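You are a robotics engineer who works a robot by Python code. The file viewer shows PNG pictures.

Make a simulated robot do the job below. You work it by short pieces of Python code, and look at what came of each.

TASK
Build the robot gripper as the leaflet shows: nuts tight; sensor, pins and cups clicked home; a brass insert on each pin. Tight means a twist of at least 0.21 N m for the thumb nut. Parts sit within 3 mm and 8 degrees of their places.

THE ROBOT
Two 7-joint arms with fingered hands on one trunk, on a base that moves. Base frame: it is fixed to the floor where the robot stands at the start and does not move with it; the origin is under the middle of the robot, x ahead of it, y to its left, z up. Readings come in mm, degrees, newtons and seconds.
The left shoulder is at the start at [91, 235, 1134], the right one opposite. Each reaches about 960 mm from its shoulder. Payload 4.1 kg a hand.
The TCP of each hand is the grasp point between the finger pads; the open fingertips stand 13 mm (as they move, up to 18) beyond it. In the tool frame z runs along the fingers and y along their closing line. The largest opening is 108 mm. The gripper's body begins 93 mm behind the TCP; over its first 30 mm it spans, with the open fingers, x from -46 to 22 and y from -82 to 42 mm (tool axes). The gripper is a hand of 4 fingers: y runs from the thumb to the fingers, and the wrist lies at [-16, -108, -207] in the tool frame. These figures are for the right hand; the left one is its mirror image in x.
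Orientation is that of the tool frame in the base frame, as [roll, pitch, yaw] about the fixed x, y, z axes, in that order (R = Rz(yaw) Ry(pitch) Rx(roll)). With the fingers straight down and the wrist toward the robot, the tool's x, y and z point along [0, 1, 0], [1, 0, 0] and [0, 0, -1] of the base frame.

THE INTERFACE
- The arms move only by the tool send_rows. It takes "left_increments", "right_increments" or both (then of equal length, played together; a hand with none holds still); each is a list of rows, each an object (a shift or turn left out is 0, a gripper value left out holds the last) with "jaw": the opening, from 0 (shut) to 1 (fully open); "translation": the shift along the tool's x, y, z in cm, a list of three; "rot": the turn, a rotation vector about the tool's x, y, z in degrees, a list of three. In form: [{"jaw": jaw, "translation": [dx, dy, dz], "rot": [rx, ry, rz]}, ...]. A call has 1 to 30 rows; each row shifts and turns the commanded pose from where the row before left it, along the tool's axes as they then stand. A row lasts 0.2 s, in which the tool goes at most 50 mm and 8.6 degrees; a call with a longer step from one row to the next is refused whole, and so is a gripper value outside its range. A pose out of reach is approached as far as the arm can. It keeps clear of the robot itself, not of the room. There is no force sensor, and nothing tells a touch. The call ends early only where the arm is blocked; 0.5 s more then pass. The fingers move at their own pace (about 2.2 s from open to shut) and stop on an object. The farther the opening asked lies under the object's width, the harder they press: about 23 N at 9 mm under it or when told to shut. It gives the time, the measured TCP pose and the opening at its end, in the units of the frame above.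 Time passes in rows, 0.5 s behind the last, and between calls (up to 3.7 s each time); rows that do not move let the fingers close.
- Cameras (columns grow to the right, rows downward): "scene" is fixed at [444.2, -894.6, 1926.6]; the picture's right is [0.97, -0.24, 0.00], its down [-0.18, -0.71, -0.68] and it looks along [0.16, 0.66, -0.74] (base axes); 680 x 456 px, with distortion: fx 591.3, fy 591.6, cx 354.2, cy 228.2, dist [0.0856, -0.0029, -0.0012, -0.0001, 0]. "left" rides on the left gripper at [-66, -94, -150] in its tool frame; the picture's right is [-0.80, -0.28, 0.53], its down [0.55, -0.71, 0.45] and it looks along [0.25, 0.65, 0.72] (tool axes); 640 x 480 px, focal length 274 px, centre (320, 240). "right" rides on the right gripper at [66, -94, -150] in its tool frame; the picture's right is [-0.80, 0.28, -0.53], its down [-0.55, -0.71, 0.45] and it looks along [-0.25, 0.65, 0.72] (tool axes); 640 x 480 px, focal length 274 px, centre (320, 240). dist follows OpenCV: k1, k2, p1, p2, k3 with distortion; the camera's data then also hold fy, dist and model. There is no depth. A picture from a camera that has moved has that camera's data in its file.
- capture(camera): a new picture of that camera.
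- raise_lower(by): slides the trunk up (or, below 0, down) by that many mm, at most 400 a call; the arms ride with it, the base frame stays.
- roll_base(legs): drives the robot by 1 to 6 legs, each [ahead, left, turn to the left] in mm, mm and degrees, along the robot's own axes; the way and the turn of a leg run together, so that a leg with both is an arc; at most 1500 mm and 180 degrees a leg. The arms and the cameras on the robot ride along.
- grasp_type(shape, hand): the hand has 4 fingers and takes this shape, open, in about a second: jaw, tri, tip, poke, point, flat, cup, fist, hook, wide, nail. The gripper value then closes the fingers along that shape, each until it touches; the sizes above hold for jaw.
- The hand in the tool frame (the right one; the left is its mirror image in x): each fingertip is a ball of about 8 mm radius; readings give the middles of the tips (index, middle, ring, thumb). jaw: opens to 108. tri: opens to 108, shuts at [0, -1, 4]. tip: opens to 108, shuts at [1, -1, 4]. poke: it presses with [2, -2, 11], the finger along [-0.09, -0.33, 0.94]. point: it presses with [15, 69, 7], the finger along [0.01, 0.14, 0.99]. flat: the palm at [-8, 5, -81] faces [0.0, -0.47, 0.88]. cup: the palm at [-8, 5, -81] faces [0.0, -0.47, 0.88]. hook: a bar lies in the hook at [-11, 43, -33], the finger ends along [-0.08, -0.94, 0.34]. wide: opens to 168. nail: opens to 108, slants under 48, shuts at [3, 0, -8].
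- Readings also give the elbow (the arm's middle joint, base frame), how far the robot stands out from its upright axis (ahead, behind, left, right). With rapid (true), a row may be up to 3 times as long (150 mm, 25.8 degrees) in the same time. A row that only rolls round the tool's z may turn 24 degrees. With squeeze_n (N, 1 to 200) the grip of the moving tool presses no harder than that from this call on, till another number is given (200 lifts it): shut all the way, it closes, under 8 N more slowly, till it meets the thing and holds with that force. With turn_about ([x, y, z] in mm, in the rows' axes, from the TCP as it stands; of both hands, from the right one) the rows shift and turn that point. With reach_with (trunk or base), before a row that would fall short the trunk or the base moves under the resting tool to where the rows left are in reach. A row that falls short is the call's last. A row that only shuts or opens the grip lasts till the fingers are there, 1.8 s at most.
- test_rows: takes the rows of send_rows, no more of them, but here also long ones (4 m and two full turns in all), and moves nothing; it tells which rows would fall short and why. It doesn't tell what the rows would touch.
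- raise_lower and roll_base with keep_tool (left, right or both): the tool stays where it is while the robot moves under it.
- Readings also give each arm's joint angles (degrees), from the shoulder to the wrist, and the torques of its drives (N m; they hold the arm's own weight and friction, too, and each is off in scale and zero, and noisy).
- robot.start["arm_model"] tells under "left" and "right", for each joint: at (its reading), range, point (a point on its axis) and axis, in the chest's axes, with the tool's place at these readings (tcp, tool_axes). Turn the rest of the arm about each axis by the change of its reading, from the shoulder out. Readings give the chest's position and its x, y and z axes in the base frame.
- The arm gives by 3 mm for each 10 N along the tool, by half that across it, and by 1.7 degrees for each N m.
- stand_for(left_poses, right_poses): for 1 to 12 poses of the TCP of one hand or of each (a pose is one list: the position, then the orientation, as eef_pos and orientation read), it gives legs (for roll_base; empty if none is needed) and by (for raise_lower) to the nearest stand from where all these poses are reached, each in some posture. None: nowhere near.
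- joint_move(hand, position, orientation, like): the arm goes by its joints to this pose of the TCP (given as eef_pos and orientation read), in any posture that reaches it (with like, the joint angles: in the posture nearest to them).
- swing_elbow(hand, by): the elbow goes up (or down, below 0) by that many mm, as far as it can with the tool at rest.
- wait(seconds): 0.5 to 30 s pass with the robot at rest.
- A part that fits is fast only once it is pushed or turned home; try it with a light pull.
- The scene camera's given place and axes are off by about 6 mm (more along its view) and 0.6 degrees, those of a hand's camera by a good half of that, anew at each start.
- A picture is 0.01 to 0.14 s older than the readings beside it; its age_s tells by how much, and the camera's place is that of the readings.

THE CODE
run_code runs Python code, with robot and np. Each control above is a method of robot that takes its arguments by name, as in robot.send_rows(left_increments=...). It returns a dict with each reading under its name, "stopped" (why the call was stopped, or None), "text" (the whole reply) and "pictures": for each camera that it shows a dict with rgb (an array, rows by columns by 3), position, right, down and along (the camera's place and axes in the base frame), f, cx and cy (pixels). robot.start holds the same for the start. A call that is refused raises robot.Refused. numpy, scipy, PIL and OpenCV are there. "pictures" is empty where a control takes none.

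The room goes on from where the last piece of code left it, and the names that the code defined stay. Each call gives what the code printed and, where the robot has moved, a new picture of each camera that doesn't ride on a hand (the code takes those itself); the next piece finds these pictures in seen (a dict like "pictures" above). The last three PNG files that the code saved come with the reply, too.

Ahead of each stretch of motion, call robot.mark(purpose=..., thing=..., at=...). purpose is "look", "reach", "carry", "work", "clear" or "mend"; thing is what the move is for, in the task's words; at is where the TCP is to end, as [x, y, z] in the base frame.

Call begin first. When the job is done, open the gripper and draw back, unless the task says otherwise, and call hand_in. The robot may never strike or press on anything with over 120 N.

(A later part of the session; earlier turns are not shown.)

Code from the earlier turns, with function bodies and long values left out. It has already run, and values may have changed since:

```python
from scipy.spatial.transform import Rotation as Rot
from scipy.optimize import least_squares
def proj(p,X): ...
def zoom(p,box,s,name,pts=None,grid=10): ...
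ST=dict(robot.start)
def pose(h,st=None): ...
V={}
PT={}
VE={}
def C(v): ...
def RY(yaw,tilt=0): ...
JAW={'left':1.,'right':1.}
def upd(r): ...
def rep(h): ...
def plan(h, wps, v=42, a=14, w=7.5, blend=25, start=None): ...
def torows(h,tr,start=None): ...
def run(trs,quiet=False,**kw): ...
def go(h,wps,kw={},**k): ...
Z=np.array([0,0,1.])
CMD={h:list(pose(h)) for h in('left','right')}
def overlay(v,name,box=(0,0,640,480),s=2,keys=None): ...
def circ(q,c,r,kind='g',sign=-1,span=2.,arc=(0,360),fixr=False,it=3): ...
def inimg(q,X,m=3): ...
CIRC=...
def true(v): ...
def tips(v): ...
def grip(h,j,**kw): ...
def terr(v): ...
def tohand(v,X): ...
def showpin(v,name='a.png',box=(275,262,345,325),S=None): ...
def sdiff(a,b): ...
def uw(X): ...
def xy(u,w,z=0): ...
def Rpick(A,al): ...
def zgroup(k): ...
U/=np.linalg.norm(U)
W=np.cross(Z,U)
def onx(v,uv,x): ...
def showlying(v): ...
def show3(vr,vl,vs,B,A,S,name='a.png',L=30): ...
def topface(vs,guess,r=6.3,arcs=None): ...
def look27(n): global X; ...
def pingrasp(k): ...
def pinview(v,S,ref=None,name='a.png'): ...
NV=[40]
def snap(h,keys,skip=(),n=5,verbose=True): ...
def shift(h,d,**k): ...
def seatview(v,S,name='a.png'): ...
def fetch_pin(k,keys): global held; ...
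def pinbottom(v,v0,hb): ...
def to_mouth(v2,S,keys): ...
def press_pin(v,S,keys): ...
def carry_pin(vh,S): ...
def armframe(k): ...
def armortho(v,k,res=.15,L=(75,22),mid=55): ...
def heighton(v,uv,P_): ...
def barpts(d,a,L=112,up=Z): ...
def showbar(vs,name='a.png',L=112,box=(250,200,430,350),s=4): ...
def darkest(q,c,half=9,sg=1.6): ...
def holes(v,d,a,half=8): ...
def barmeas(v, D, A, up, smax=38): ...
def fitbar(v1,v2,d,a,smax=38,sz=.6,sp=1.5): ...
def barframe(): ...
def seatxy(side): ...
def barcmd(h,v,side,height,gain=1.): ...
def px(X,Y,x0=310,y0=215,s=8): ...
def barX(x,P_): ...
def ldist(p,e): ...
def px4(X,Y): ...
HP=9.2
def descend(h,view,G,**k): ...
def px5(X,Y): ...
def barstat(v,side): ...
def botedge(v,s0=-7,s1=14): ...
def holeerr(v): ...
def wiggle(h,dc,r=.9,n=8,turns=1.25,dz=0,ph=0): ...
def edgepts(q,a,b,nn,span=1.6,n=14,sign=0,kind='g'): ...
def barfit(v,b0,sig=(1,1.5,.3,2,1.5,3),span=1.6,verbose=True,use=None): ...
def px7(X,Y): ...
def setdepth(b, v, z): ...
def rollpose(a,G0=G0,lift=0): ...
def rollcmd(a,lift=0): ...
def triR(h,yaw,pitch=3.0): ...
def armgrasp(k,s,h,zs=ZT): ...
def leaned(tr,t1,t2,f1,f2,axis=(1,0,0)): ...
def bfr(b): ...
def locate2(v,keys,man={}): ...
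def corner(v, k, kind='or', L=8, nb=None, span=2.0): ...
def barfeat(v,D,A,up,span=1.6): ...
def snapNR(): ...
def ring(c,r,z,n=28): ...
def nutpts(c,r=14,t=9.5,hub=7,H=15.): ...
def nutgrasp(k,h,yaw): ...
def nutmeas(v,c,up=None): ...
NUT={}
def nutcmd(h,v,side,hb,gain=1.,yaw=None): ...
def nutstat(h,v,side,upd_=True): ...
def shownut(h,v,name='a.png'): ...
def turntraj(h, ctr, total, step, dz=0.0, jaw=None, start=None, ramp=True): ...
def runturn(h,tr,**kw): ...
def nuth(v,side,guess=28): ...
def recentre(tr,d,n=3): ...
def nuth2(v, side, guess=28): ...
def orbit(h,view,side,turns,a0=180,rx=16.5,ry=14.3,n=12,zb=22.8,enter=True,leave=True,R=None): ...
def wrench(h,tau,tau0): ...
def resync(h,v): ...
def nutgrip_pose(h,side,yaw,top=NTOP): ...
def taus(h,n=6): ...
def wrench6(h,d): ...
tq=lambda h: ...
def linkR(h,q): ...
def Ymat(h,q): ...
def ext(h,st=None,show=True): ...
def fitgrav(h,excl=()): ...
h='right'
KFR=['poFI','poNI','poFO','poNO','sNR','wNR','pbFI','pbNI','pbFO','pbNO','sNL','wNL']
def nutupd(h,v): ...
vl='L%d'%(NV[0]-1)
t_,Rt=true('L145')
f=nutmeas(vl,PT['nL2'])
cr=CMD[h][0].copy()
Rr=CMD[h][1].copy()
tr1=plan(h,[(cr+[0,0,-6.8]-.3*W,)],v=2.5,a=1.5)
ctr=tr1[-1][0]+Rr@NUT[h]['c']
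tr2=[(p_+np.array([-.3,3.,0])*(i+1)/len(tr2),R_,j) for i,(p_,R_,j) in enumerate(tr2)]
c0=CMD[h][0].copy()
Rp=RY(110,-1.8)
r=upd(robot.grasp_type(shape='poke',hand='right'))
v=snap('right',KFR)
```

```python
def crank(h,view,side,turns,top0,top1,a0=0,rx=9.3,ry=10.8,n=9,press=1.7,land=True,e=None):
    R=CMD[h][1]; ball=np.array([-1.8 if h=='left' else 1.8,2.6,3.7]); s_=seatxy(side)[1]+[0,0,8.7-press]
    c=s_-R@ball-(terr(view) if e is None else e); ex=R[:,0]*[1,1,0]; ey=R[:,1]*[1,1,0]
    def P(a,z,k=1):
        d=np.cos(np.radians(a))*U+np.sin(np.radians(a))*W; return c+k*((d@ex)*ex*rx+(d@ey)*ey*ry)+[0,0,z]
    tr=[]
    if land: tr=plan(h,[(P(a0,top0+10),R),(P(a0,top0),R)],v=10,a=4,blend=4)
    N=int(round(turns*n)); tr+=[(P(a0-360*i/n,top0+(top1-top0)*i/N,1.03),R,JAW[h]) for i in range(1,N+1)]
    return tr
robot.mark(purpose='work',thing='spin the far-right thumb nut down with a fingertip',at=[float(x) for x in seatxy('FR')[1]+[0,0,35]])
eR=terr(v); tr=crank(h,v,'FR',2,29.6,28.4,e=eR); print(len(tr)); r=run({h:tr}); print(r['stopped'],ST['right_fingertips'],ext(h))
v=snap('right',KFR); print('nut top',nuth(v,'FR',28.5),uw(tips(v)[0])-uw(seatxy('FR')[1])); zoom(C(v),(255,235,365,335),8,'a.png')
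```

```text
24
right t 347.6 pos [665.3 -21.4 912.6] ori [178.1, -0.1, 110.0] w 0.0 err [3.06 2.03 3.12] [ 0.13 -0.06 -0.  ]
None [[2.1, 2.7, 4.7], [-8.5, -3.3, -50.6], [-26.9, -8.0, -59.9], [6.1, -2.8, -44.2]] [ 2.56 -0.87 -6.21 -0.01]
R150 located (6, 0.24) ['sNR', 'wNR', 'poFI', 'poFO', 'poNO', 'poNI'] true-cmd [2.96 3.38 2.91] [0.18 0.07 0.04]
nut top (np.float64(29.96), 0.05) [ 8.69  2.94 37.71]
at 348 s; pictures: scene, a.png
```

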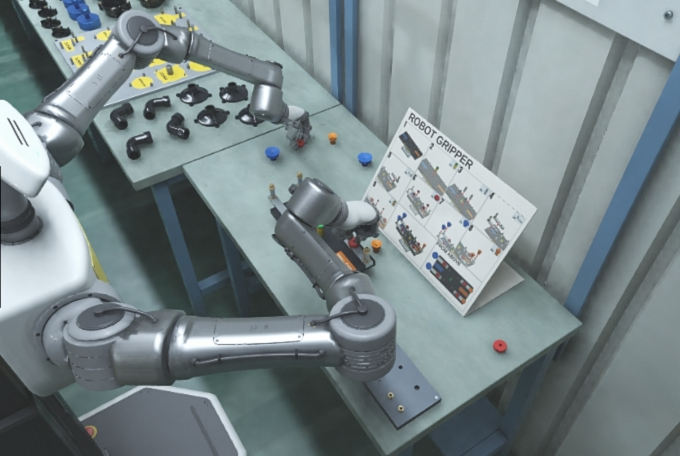

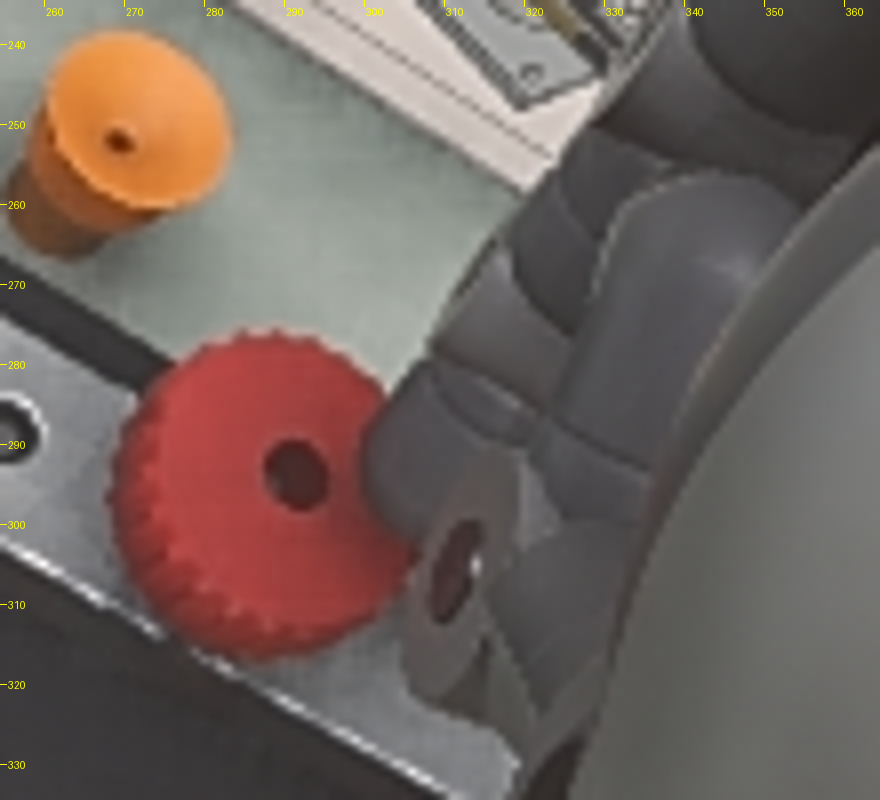

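```python
def orbit(h,e,side,turns,top0,top1,a0=180,rx=17.9,ry=15.8,n=12,pre=None,leave=True,R=None):
    R=CMD[h][1] if R is None else R; ball=np.array([-1.8 if h=='left' else 1.8,2.8,3.7]); s_=seatxy(side)[1]
    c=s_-R@ball-e-.5*R[:,1]*[1,1,0]; ex=R[:,0]*[1,1,0]; ey=R[:,1]*[1,1,0]; zb=lambda t:max(t-5.3,20.9)
    def P(a,dr,z):
        d=np.cos(np.radians(a))*U+np.sin(np.radians(a))*W; return c+(d@ex)*ex*(rx+dr)+(d@ey)*ey*(ry+dr)+[0,0,z]
    tr=[]
    if pre is not None: tr=plan(h,[(x,R) for x in pre]+[(P(a0+20,9.5,top0+11),R),(P(a0+15,9,zb(top0)),R)],v=14,a=7,blend=6)
    N=int(round(turns*n)); tr+=[(P(a0,2.5,zb(top0)),R,JAW[h])]
    tr+=[(P(a0-360*i/n,.35,zb(top0+(top1-top0)*i/N)),R,JAW[h]) for i in range(1,N+1)]
    if leave: tr+=[(P(a0-360*N/n-12,7,zb(top1)),R,JAW[h])]
    return tr
tr=orbit(h,eR,'FR',3,29.8,28,a0=10,pre=[CMD[h][0]+[0,0,6]]); print(len(tr))
r=run({h:tr}); print(r['stopped'],ST['right_fingertips'],ext(h))
v=snap('right',KFR); print('nut top',nuth(v,'FR',28),nuth2(v,'FR',27)); zoom(C(v),(235,225,345,335),8,'a.png')
```

```text
43
right t 357.2 pos [666.1 -36.8 897. ] ori [178.2, 0.2, 110.1] w 0.0 err [0.02 1.52 0.22] [-0.19 -0.07  0.1 ]
None [[3.1, 0.0, 3.1], [-8.5, -3.3, -50.6], [-26.9, -8.0, -59.9], [6.1, -2.8, -44.2]] [ 0.25  1.45 -1.52 -0.17]
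R151 located (6, 0.46) ['sNR', 'wNR', 'poFI', 'poFO', 'poNO', 'poNI'] true-cmd [-0.44  1.55  0.8 ] [-0.05 -0.19  0.04]
nut top (np.float64(27.76), 0.03) (np.float64(27.02), 0.0, 0.06)
at 357 s; pictures: scene, a.png
```

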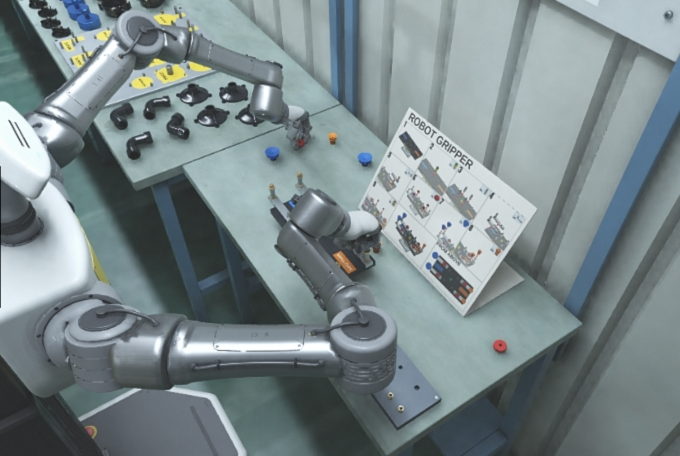

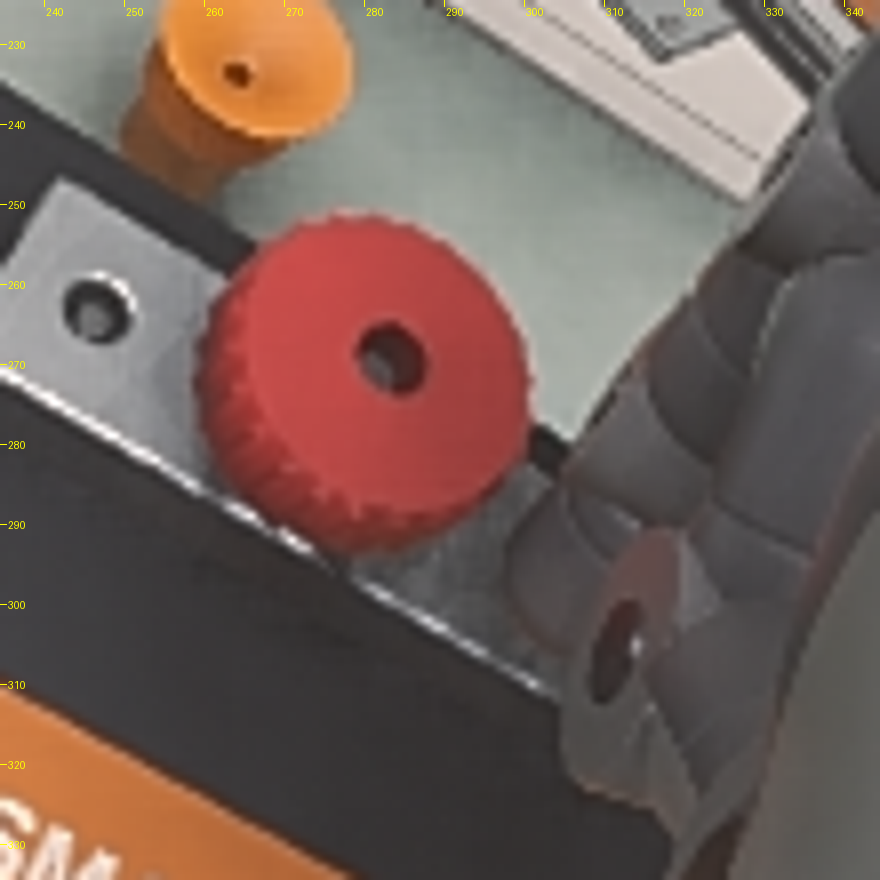

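```python
tr=orbit(h,eR,'FR',35/12,27.8,25.8,a0=-20); r=run({h:tr}); print(r['stopped'],ST['right_fingertips'],ext(h))
v=snap('right',KFR+['oc1']); print('nut top',nuth(v,'FR',26),nuth2(v,'FR',25)); zoom(C(v),(235,225,345,335),8,'a.png')
def studdepth(v,side):
    pass
```

```text
right t 365.6 pos [667.2 -37.4 895.6] ori [178.3, 0.0, 110.0] w 0.0 err [1.12 0.92 0.62] [-0.03  0.09  0.  ]
None [[2.3, 3.0, 5.0], [-8.5, -3.3, -50.6], [-26.9, -8.0, -59.9], [6.1, -2.8, -44.2]] [-0.29 -1.04  0.23  0.06]
R152 located (6, 0.26) ['sNR', 'wNR', 'poFI', 'poFO', 'poNO', 'poNI'] true-cmd [0.89 1.34 1.29] [-0.06  0.29  0.02]
nut top (np.float64(26.42), 0.02) (np.float64(25.53), 0.06, 0.05)
at 366 s; pictures: scene, a.png
```

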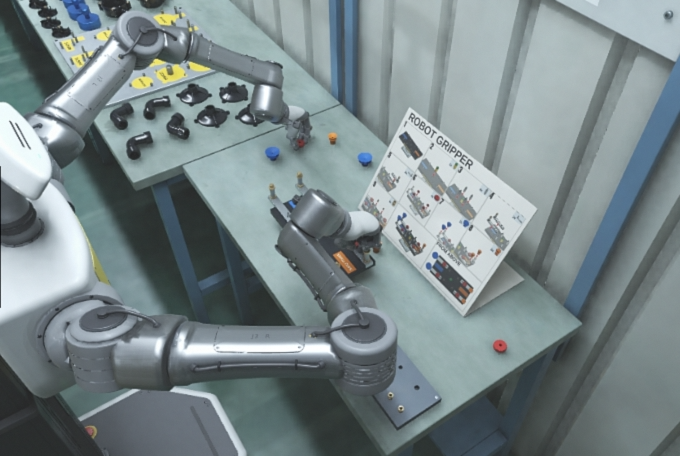

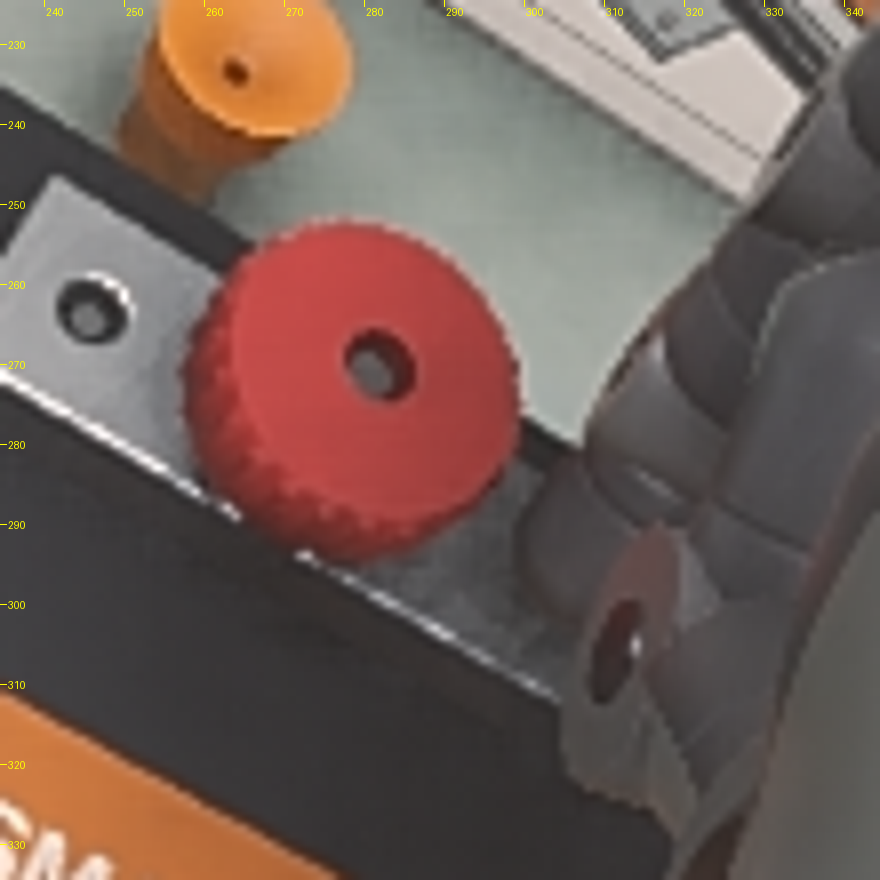

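```python
def nuth3(v,side,guess=26):
    q=dict(C(v)); d_,s_,_=seatxy(side); D=d_+[0,0,HP]; f=circ(q,D,3.0,'g',1,span=1.5)
    if f is None or f[2]>.25: return None
    q['position']=q['position']-(f[0]-D)
    c=s_+[0,0,guess]; g=circ(q,darkest(q,c,3)*0+c,3,'red',1,span=1.8); X=g[0]; r=X-q['position']; r/=np.linalg.norm(r)
    k=((s_-X)[:2]@r[:2])/(r[:2]@r[:2]); Y=X+k*r
    return round(float(Y[2]-s_[2]),2),round(float(np.linalg.norm((Y-s_)[:2])),2),round(f[2],2)
for vv,sd,g in(('L127','FL',30),('L130','FL',29),('L131','FL',28),('L132','FL',27),('L133','FL',26),('L134','FL',25.5),('L138','FL',25.5),('L141','FL',25.5),('R149','FL',25.5),('R149','FR',29.7),('R150','FR',29.7),('R151','FR',28),('R152','FR',26)): print(vv,sd,nuth3(vv,sd,g))
```

```text
L127 FL (30.37, 0.18, 0.05)
L130 FL (29.31, 0.17, 0.06)
L131 FL (28.09, 0.32, 0.06)
L132 FL (27.35, 0.26, 0.06)
L133 FL (26.65, 0.28, 0.06)
L134 FL (26.07, 0.24, 0.05)
L138 FL (26.04, 0.08, 0.06)
L141 FL (26.11, 0.28, 0.11)
R149 FL (26.31, 0.07, 0.1)
R149 FR (29.46, 0.14, 0.07)
R150 FR (29.46, 0.27, 0.06)
R151 FR (27.49, 0.44, 0.05)
R152 FR (26.02, 0.28, 0.05)
at 366 s; pictures: none, as the robot has not moved
```

```python
tr=orbit(h,eR,'FR',1,26.2,25.6,a0=-10); r=run({h:tr}); print(r['stopped'],ST['right_fingertips'],ext(h))
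v=snap('right',KFR); print('nut top',nuth(v,'FR',26),nuth3(v,'FR',25.5))
```

```text
right t 368.9 pos [658.7 -37.7 895.2] ori [178.1, 0.2, 110.1] w 0.0 err [0.51 1.58 0.22] [-0.15 -0.16  0.1 ]
None [[3.0, 0.4, 2.3], [-8.5, -3.3, -50.6], [-26.9, -8.0, -59.9], [6.1, -2.8, -44.2]] [-1.07  1.58 -1.6   0.01]
R153 located (5, 0.32) ['sNR', 'wNR', 'poFI', 'poNO', 'poNI'] true-cmd [0.92 1.8  0.21] [0.03 0.07 0.09]
nut top (np.float64(25.55), 0.05) (25.5, 0.26, 0.05)
at 369 s; pictures: scene
```

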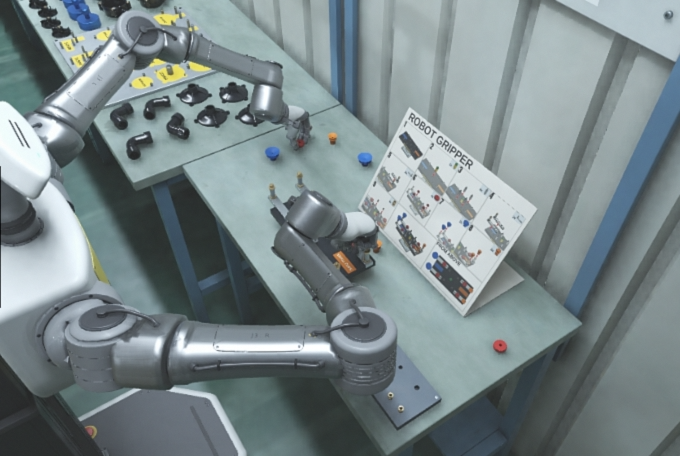

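```python
def regrip(h,side,yaw,e,keys,up=80):
    c0=CMD[h][0].copy(); G,Rn=nutgrip_pose(h,side,yaw,25.5); c=G-e
    robot.mark(purpose='reach',thing='thumb nut, to tighten it',at=[float(x) for x in G])
    go(h,[(c0+[0,0,36],),(c+[0,0,up-25],Rn)],v=24,a=9,w=8.4,blend=14)
    upd(robot.grasp_type(shape='tri',hand=h)); JAW[h]=1.
    v=snap(h,keys); c=G-terr(v)-[0,0,.8]; c0=CMD[h][0]
    tr=plan(h,[(np.r_[c[:2],c0[2]-10],Rn),(c,Rn)],v=9,a=3,blend=4); run({h:[(p_,R_,.38) for p_,R_,_ in tr]})
    v=snap(h,keys); print('nut in hand',tohand(v,seatxy(side)[1]+[0,0,25.5]),'ext',ext(h)); return v
v=regrip('right','FR',160,np.array([.3,1.7,.2]),KFR); zoom(C(v),(240,200,420,360),6,'a.png')
```

```text
right t 371.4 pos [661.4  -9.9 951.8] ori [178.4, -0.2, 159.9] w 0.0 err [1.42 1.33 1.32] [-0.12  0.26 -0.1 ]
R154 located (11, 0.17) ['sNR', 'wNL', 'wNR', 'poFI', 'poFO', 'poNO', 'poNI', 'pbFI', 'pbFO', 'pbNO', 'pbNI'] true-cmd [0.72 3.1  0.12] [-0.15  0.29 -0.07]
right t 374.6 pos [660.3 -10.8 896.3] ori [178.4, -0.2, 159.9] w 40.6 err [0.73 1.82 1.54] [-0.12  0.26 -0.1 ]
R155 located (10, 0.21) ['sNR', 'wNR', 'poFI', 'poFO', 'poNO', 'poNI', 'pbFI', 'pbFO', 'pbNO', 'pbNI'] true-cmd [0.47 3.19 0.84] [-0.16  0.32 -0.08]
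nut in hand [-1.46 -0.    0.02] ext [-0.33  0.38 -0.93 -0.01]
at 375 s; pictures: scene, a.png
```

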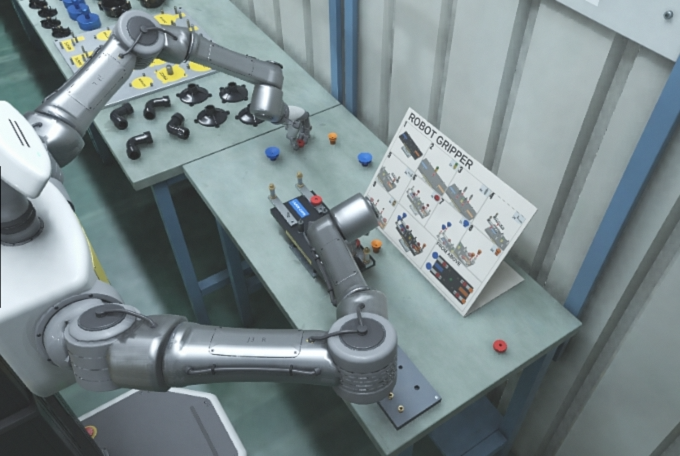

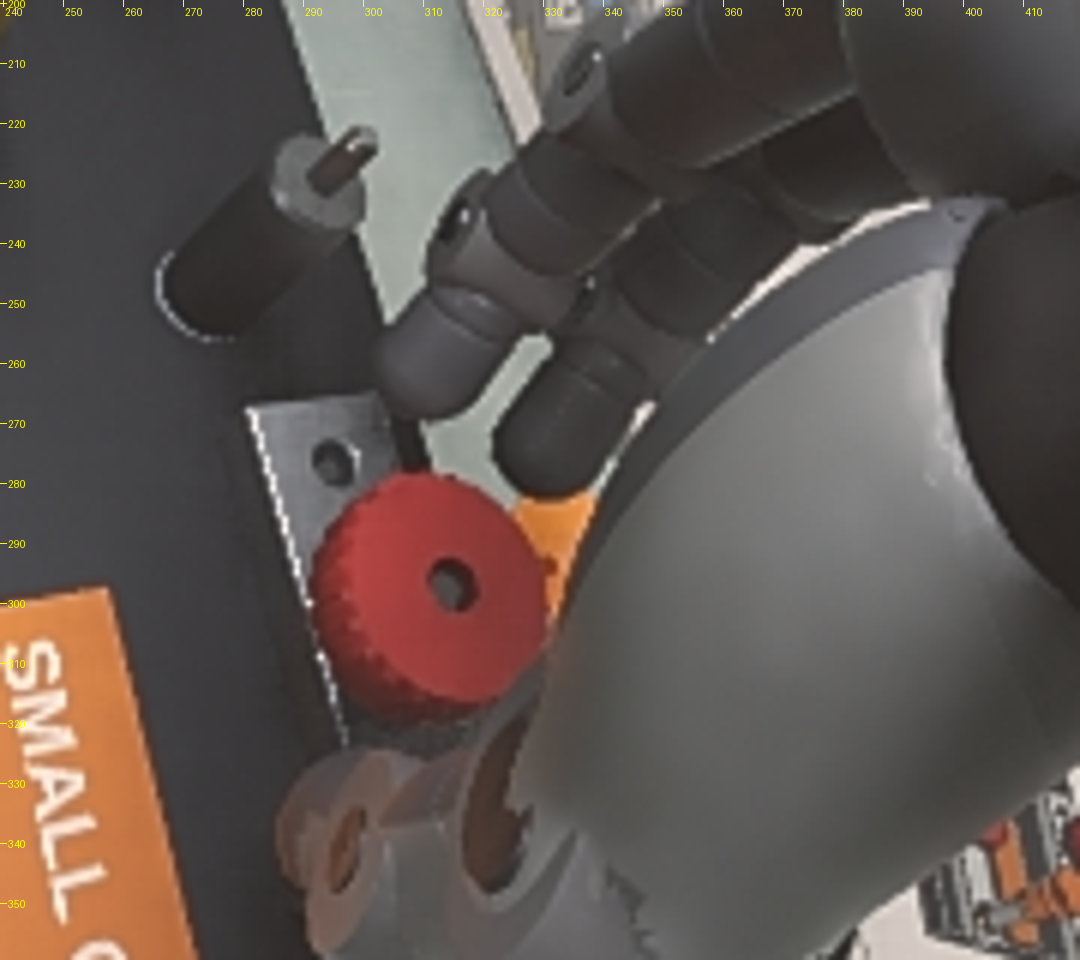

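```python
def yawerr(h): return np.degrees(Rot.from_matrix(pose(h)[1]@CMD[h][1].T).as_rotvec())[2]
def tighten(h,v,side,steps,drift=np.zeros(3),goal=.42,close=True):
    robot.mark(purpose='work',thing='tighten the thumb nut',at=[float(x) for x in CMD[h][0]])
    if close: grip(h,0.,squeeze_n=21); print('gripped',ext(h),round(yawerr(h),2))
    ctr=CMD[h][0]+CMD[h][1]@tohand(v,seatxy(side)[1]+[0,0,25.5]); tot=0
    for a in steps:
        tr=turntraj(h,ctr,a,8,dz=-.004*a); tr=[(p_+drift*a/100*(i+1)/len(tr),R_,j) for i,(p_,R_,j) in enumerate(tr)]; ctr=ctr+drift*a/100
        r=run({h:tr},quiet=True); tot+=a; x=ext(h); print(tot,r['stopped'],'ext',x,'lag',round(yawerr(h),2),'err',(pose(h)[0]-CMD[h][0]).round(1),ST[h+'_fingertips'])
        if x[3]>=goal or r['stopped']: break
    return x
x=tighten('right',v,'FR',(40,25),drift=np.array([0,1.5,0]))
v2=snap('right',KFR); zoom(C(v2),(270,240,370,340),8,'a.png')
```

```text
grip 22.2 [[9.2, 16.8, 4.2], [-9.7, 16.8, 4.1], [-26.9, -8.0, -59.9], [-0.6, -21.1, 2.3]]
gripped [-0.38  0.08 -0.67  0.08] -0.1
40 None ext [-0.28  1.8  -0.36  0.22] lag 0.7 err [0.7 2.3 1.1] [[10.1, 15.1, 3.8], [-9.1, 15.7, 4.1], [-27.1, -3.7, -70.7], [-1.3, -19.3, 2.9]]
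65 None ext [ 3.52 -1.4  -1.36  0.32] lag 0.4 err [0.6 4.5 0.2] [[9.6, 13.3, 3.0], [-8.1, 18.0, 3.6], [-27.1, -3.7, -70.7], [-1.3, -19.3, 2.9]]
R156 located (5, 0.23) ['wNR', 'poFI', 'poFO', 'poNO', 'poNI'] true-cmd [0.64 4.7  0.58] [0.21 0.17 0.36]
at 379 s; pictures: scene, a.png
```

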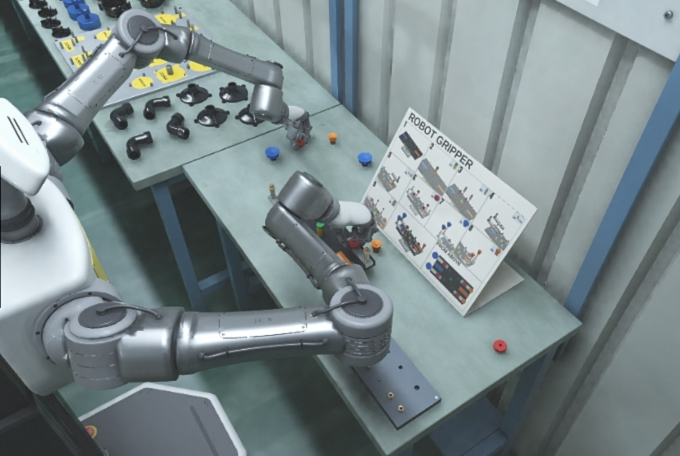

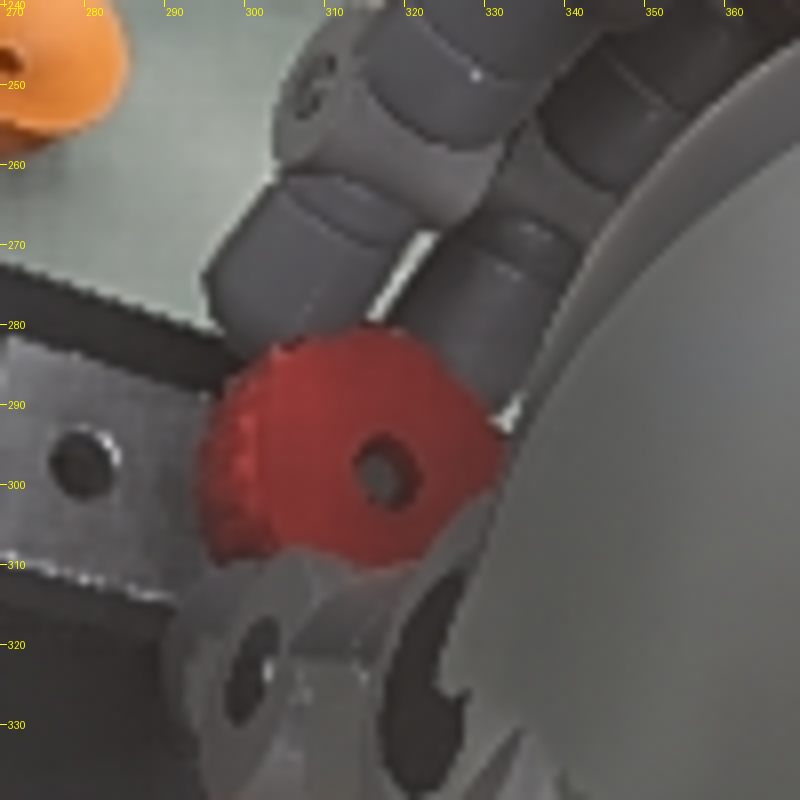

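```python
x=tighten('right',v2,'FR',(15,),drift=np.array([0,-10,0]),close=False)
def release_check(h,keys,jaw=.36):
    v2=snap(h,keys,verbose=False); x1=ext(h); e1=np.degrees(Rot.from_matrix(true(v2)[1]@CMD[h][1].T).as_rotvec()); y1=yawerr(h)
    run({h:[(CMD[h][0],CMD[h][1],jaw)]},quiet=True)
    v3=snap(h,keys,verbose=False); e2=np.degrees(Rot.from_matrix(true(v3)[1]@CMD[h][1].T).as_rotvec())
    print('spring back',(e1-e2).round(2),round(y1-yawerr(h),2),'-> N m',round((e1-e2)[2]/1.7,2),'torques',(x1-ext(h)).round(2)); return v3
v=release_check('right',KFR); print(nuth3(v,'FR',25.3))
```

```text
15 None ext [5.65 0.88 0.69 0.33] lag 0.7 err [-0.9  3.7  0.5] [[9.5, 14.1, 3.2], [-11.1, 15.9, 3.8], [-27.1, -3.7, -70.7], [-1.3, -19.3, 2.9]]
spring back [0.12 0.07 0.5 ] 0.5 -> N m 0.29 torques [5.57 1.19 0.47 0.34]
(25.41, 0.05, 0.06)
at 382 s; pictures: scene
```

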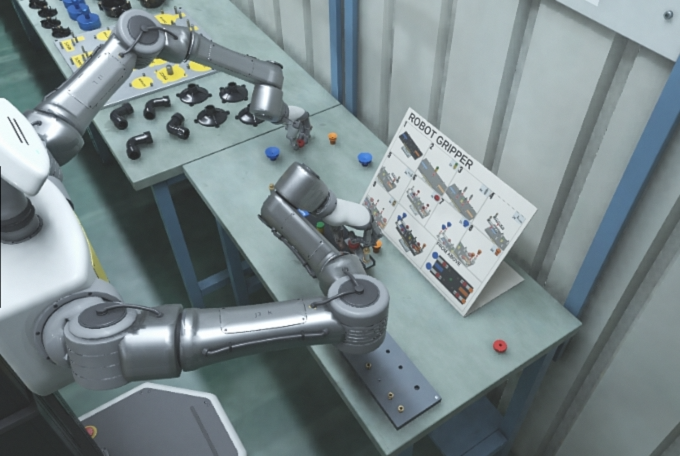

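```python
def addkey(k,X,r,kind,sg,views,span=2.):
    X=np.array(X,float)
    for it in range(2):
        O=[]
        for vv in views:
            q=C(vv)
            if not inimg(q,X,12): continue
            f=circ(q,X,r,kind,sg,span=span)
            if f and f[2]<.15 and f[3]>.85 and abs(f[1]-r)<.6: O.append((vv,proj(q,f[0]),f[1]))
        s=least_squares(lambda x:np.concatenate([(proj(C(a),x)-b)/.2 for a,b,_ in O]+[(x-X)/3]),X,loss='cauchy'); X=s.x
    print(k,uw(X),len(O),'r',np.median([o[2] for o in O]).round(2),'res',np.median(np.abs(s.fun[:-3])*.2).round(2)); PT[k]=X; CIRC[k]=(float(np.median([o[2] for o in O])),kind,sg)
GV=['L92','L93','L95','L96','L122','L124','L125','L126','L127','L129','L130','L131','L132','L133','L139','L141','R102','R103','R104','R111','R112','R113','R114','R115','R142','R144','R146','R149','R154','R155']
addkey('cap',xy(0,0,33),8.75,'green',-1,GV)
addkey('hFL',xy(-64,40,HP),3,'g',1,GV,1.5); addkey('hNL',xy(-64,-40,HP),3,'g',1,[x for x in GV if int(x[1:])>97],1.5)
addkey('hFR',xy(64,40,HP),3,'g',1,[x for x in GV if int(x[1:])>106],1.5); addkey('hNR',xy(64,-40,HP),3,'g',1,[x for x in GV if int(x[1:])>116],1.5)
addkey('tFL',xy(-85,40,25.6),3,'red',1,['L139','L141','R142','R144','R146','R149','R154','R155'],1.5)
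```

```text
cap [-0.01  0.07 32.86] 30 r 9.07 res 0.08
hFL [-63.59  39.8    9.28] 30 r 2.94 res 0.08
hNL [-64.32 -40.42   9.33] 20 r 3.15 res 0.04
hFR [63.87 40.07  9.22] 23 r 2.97 res 0.08
hNR [ 63.69 -40.26   9.46] 8 r 3.19 res 0.06
tFL [-84.97  40.14  25.53] 8 r 2.8 res 0.08
at 382 s; pictures: none, as the robot has not moved
```

```python
GnR,RnR=nutgrasp('nR2','right',130); cr=CMD['right'][0].copy(); pH=GnR+[0,0,40]-[1,1,0]
trR=plan('right',[(cr+[0,0,72],None,.38),(np.r_[GnR[:2]-20*W[:2]-30*U[:2],960],RnR,.4),(pH+[0,0,35],None,.4),(pH,None,.4)],v=38,a=12,blend=28)
print(len(trR),robot.test_rows(right_increments=torows('right',trR))['text'][:30])
p,R=nutcmd('left',vl,'NL',28,yaw=40.5); p=p+(terr(vl)-[-.4,1.2,.8]); cl=CMD['left'][0].copy()
trL=plan('left',[(np.r_[cl[:2],965]+15*U-10*W,None),(p+[0,0,52]-15*U,R),(p+[0,0,12],R),(p,R)],v=32,a=9,w=7,blend=30)
print(len(trL),robot.test_rows(left_increments=torows('left',trL))['text'][:30],[uw(x[0]).round().tolist() for x in trL[::2]])
robot.mark(purpose='carry',thing='thumb nut onto the near-left stud (left hand); right hand reaches for the last nut',at=[float(x) for x in p])
run({'left':trL,'right':trR})
h='left'; KL=['pbFI','pbFO','pbNO','pbNI','cap','hFL','hNL','hFR','hNR','tFL','poFI','poNI','sNR','pcFL']
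v=snap('left',KL); nutstat(h,v,'NL'); shownut(h,v); overlay(v,'b.png',s=2); print(ST['left_joint angles'],[(k[:5],ST[k]) for k in ST if 'allow' in k])
vr=snap('right',['nR2'])
```

```text
17 every row is in reach
right fi
21 left hand would fall short: ro [[-384.0, 160.0, -46.0], [-380.0, 157.0, -3.0], [-374.0, 153.0, 58.0], [-351.0, 137.0, 94.0], [-301.0, 102.0, 94.0], [-251.0, 68.0, 94.0], [-201.0, 33.0, 94.0], [-151.0, -2.0, 93.0], [-102.0, -35.0, 90.0], [-83.0, -40.0, 57.0], [-82.0, -40.0, 41.0]]
left t 387.7 pos [527.5 121.4 914.2] ori [178.5, 0.2, -179.8] w 20.7 err [-1.93  1.76  3.13] [-0.3 -0.2 -0.3]
right t 387.7 pos [ 912.5 -299.2  856.6] ori [178.3, -0.4, 130.0] w 42.7 err [0.23 1.85 0.7 ] [0.24 0.33 0.  ]
L159 located (9, 0.16) ['cap', 'hFL', 'hNL', 'tFL', 'pbFI', 'pbFO', 'pbNO', 'pbNI', 'pcFL'] true-cmd [-1.61  3.27  2.56] [-0.27 -0.24 -0.33]
nut bottom [-2.37 -0.43 29.76] hole seen off by [0.89 0.16] tilt [ 0.02 -0.03]
[117.1, 29.6, -116.4, 94.9, -81.9, 84.6, -32.3] [('right', [130.0, -40.0]), ('left ', [110.0, -240.0])]
R160 located (1, 0.01) ['nR2'] true-cmd [0.47 3.47 0.88] [ 0.24  0.35 -0.07]
at 388 s; pictures: scene, a.png, b.png
```

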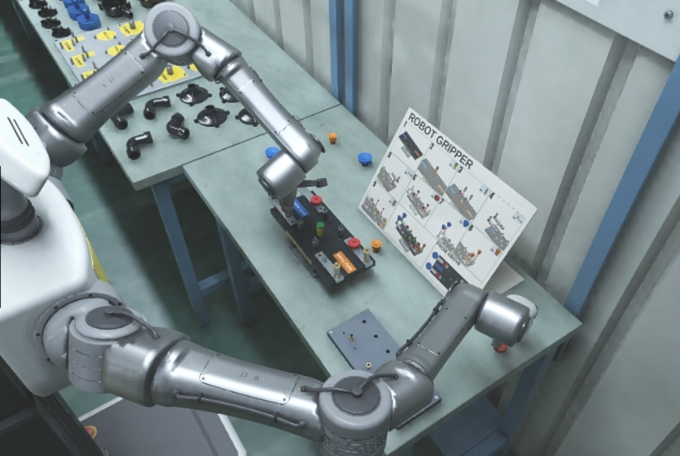

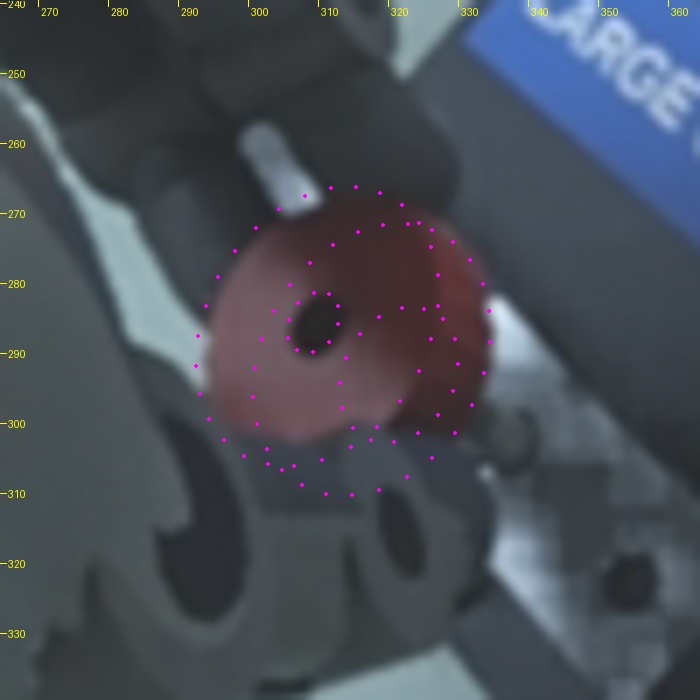

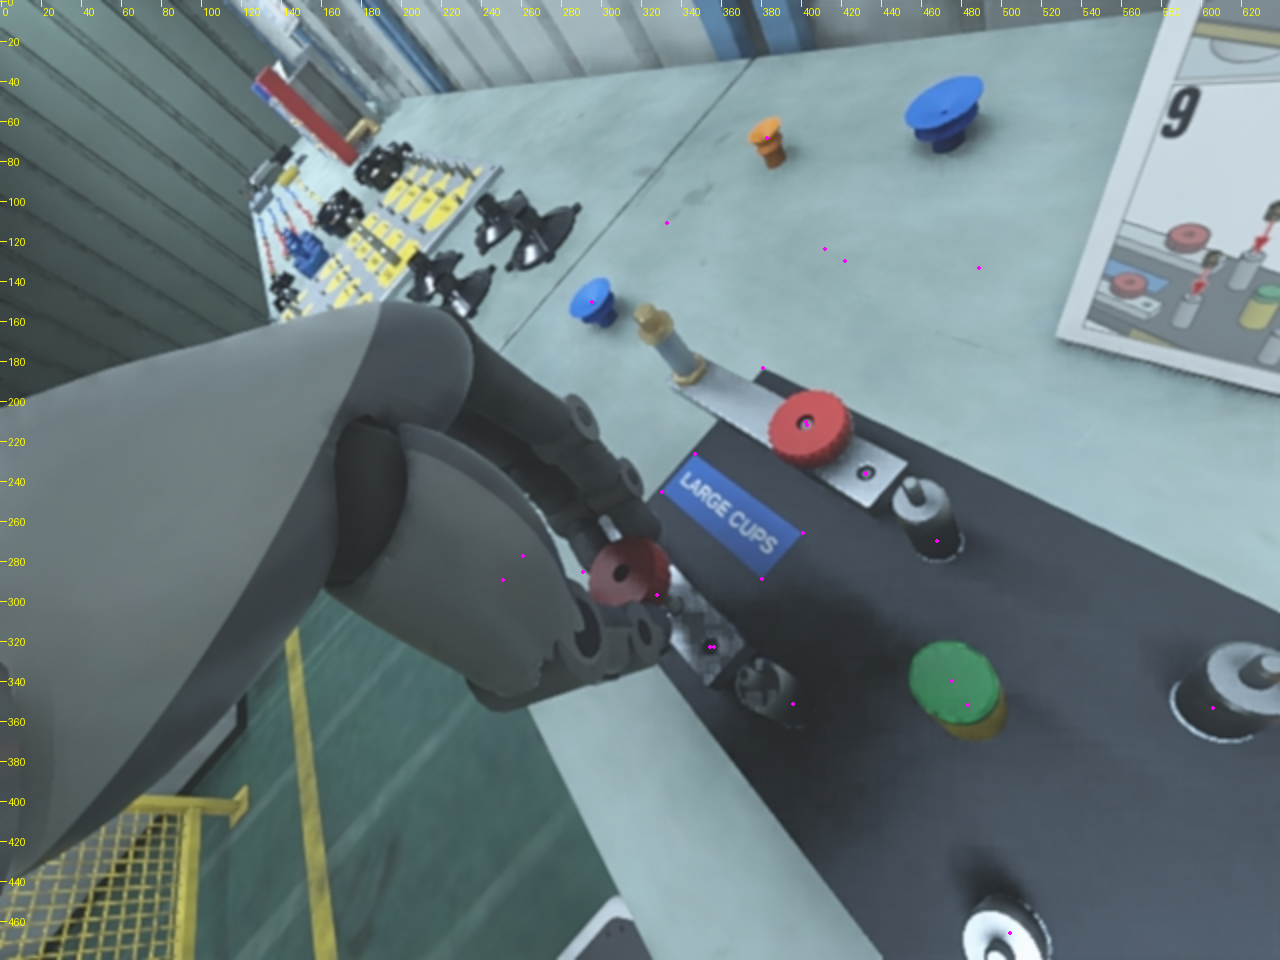

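```python
import inspect
h='left'
nutupd(h,v); nutstat(h,v,'NL')
c,Rn=nutcmd(h,v,'NL',24.8,gain=.9)
robot.mark(purpose='carry',thing='thumb nut onto the near-left stud',at=[float(x) for x in c+terr(v)])
go(h,[(c,Rn)],v=3,a=2)
v=snap(h,KL); nutstat(h,v,'NL'); print(ext(h)); shownut(h,v,'a.png'); overlay(v,'b.png',keys=KL)
```

```text
nut bottom [-1.48 -0.27 29.76] hole seen off by [-0.  0.] tilt [ 0.02 -0.03]
left t 388.8 pos [529.8 121.4 908.3] ori [178.5, 0.2, -179.8] w 20.7 err [-0.32  2.92  2.18] [-0.27 -0.22 -0.3 ]
L161 located (9, 0.15) ['cap', 'hFL', 'hNL', 'tFL', 'pbFI', 'pbFO', 'pbNO', 'pbNI', 'pcFL'] true-cmd [-1.36  2.63  2.38] [-0.26 -0.27 -0.27]
nut bottom [ 0.54  0.   24.63] hole seen off by [0.11 0.08] tilt [-0.01 -0.03]
[ 0.1  -0.3   0.89  0.07]
at 389 s; pictures: scene, a.png, b.png
```

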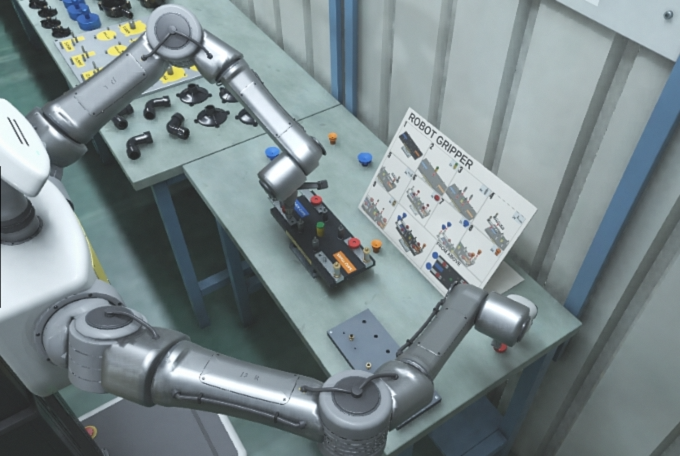

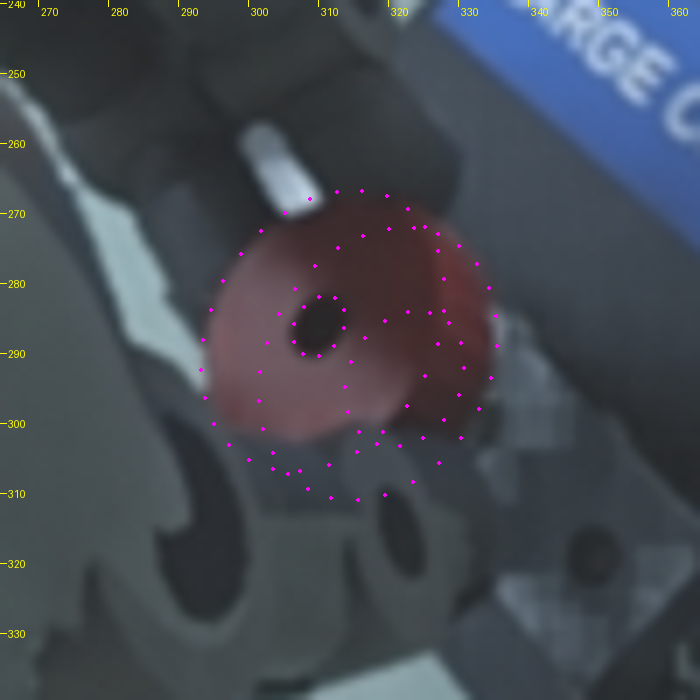

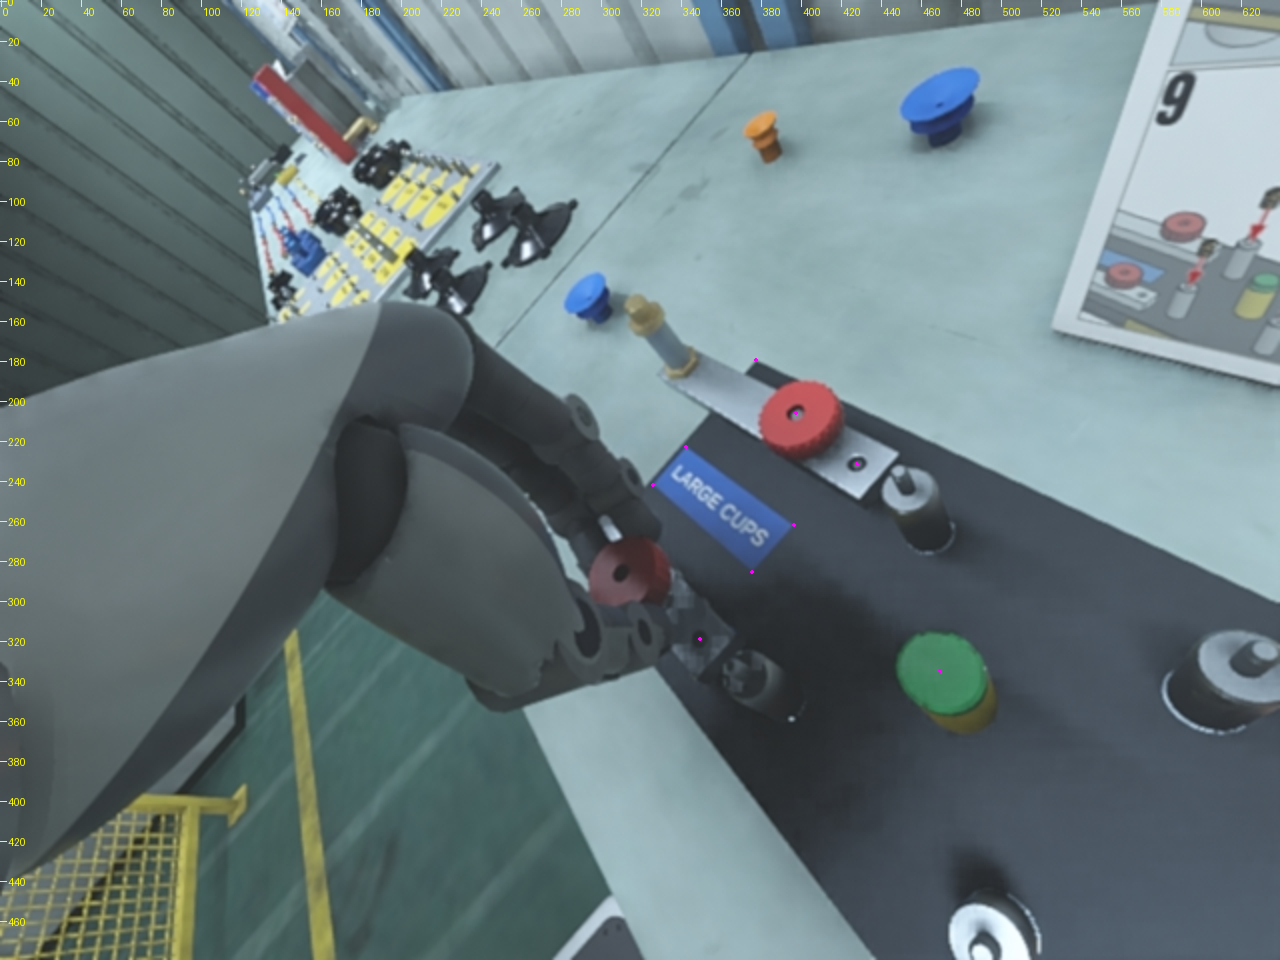

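```python
nutupd(h,v)
c,Rn=nutcmd(h,v,'NL',20.8,gain=.8); c0=CMD[h][0]
run({h:[(np.r_[c[:2],c0[2]-.3],Rn,0.),(np.r_[c[:2],c0[2]-2],Rn,0.),(c,Rn,0.)]})
v=snap(h,KL); nutstat(h,v,'NL'); print(ext(h)); shownut(h,v,'a.png')
```

```text
left t 389.9 pos [529.3 121.  904.4] ori [178.5, 0.2, -179.8] w 21.1 err [-0.58  2.06  2.11] [-0.26 -0.26 -0.3 ]
L162 located (9, 0.15) ['cap', 'hFL', 'hNL', 'tFL', 'pbFI', 'pbFO', 'pbNO', 'pbNI', 'pcFL'] true-cmd [-0.94  2.93  1.9 ] [-0.21 -0.3  -0.28]
nut bottom [-0.02  0.52 20.31] hole seen off by [-0.31  0.02] tilt [ 0.04 -0.05]
[ 0.11 -0.65 -1.03  0.09]
at 390 s; pictures: scene, a.png
```

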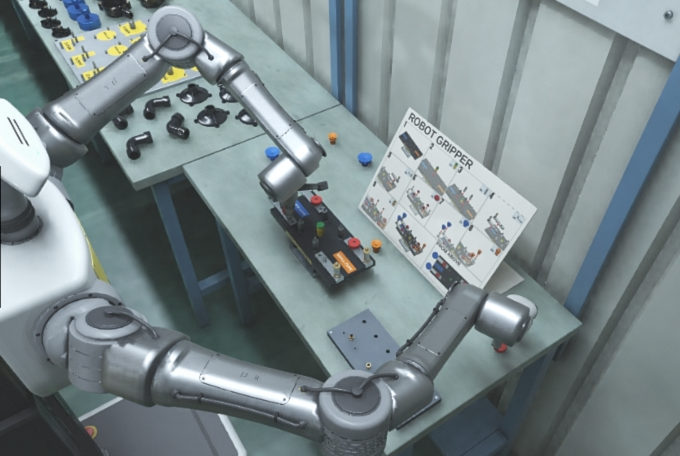

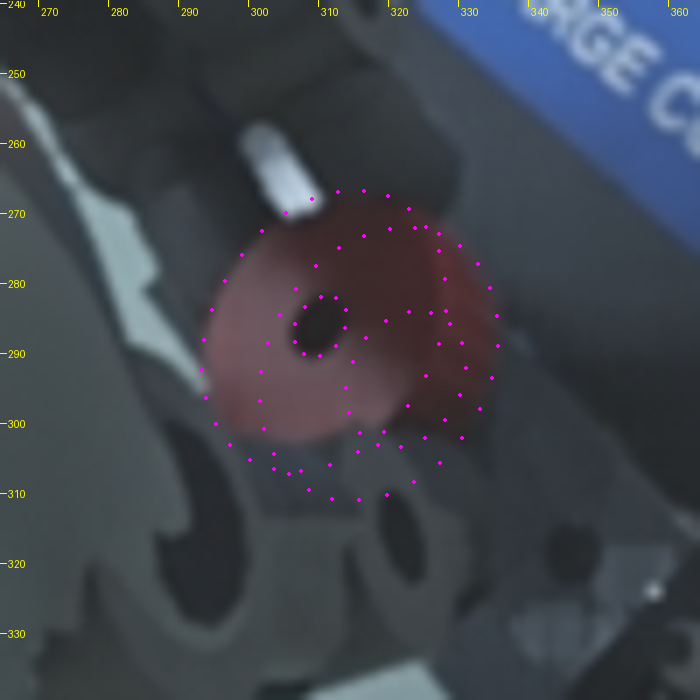

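```python
cr=CMD[h][0].copy(); Rr=CMD[h][1].copy()
tr1=plan(h,[(cr+[0,0,-6.8]-.4*W+.2*U,)],v=2.5,a=1.5)
ctr=tr1[-1][0]+Rr@NUT[h]['c']
tr2=turntraj(h,ctr,85,12,dz=-.2,start=(tr1[-1][0],Rr)); tr2=[(p_+np.array([-.5,.6,.8])*(i+1)/len(tr2),R_,j) for i,(p_,R_,j) in enumerate(tr2)]
t=robot.test_rows(left_increments=torows(h,tr1+tr2))['text']; print(len(tr1+tr2),t[:200])
if 'short' not in t.split('.')[0] or 'No row' in t or 'no row' in t or 'All' in t:
    robot.mark(purpose='work',thing='start the near-left thumb nut on its thread',at=[float(x) for x in tr2[-1][0]])
    r=run({h:tr1+tr2}); print(r['stopped'],ext(h),ST['left_joint angles'])
    v=snap('left',KL); nutstat(h,v,'NL'); print(nuth(v,'NL',29.7)); overlay(v,'b.png',s=2,keys=KL)
```

```text
14 every row is in reach
left fingertips at the last pose, as now bent (base frame): [[544.0, 113.0, 895.0], [543.0, 132.0, 894.0], [517.0, 148.0, 969.0], [509.0, 121.0, 894.0]]
left t 393.2 pos [526.1 122.5 896.1] ori [178.4, 0.2, 95.1] w 21.9 err [-1.93  3.06  0.01] [-0.27  0.14 -0.4 ]
None [ 0.06 -4.15  3.63  0.09] [119.5, 46.9, -121.3, 118.1, -123.7, 41.3, -79.4]
L163 located (8, 0.25) ['sNR', 'cap', 'hNL', 'hFR', 'hNR', 'tFL', 'poFI', 'poNI'] true-cmd [-1.24  2.79  2.3 ] [-0.12  0.17 -0.34]
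nut bottom [-0.54 -0.45 14.52] hole seen off by [0.15 0.73] tilt [ 0.14 -0.12]
(np.float64(29.92), 0.26)
at 393 s; pictures: scene, b.png
```

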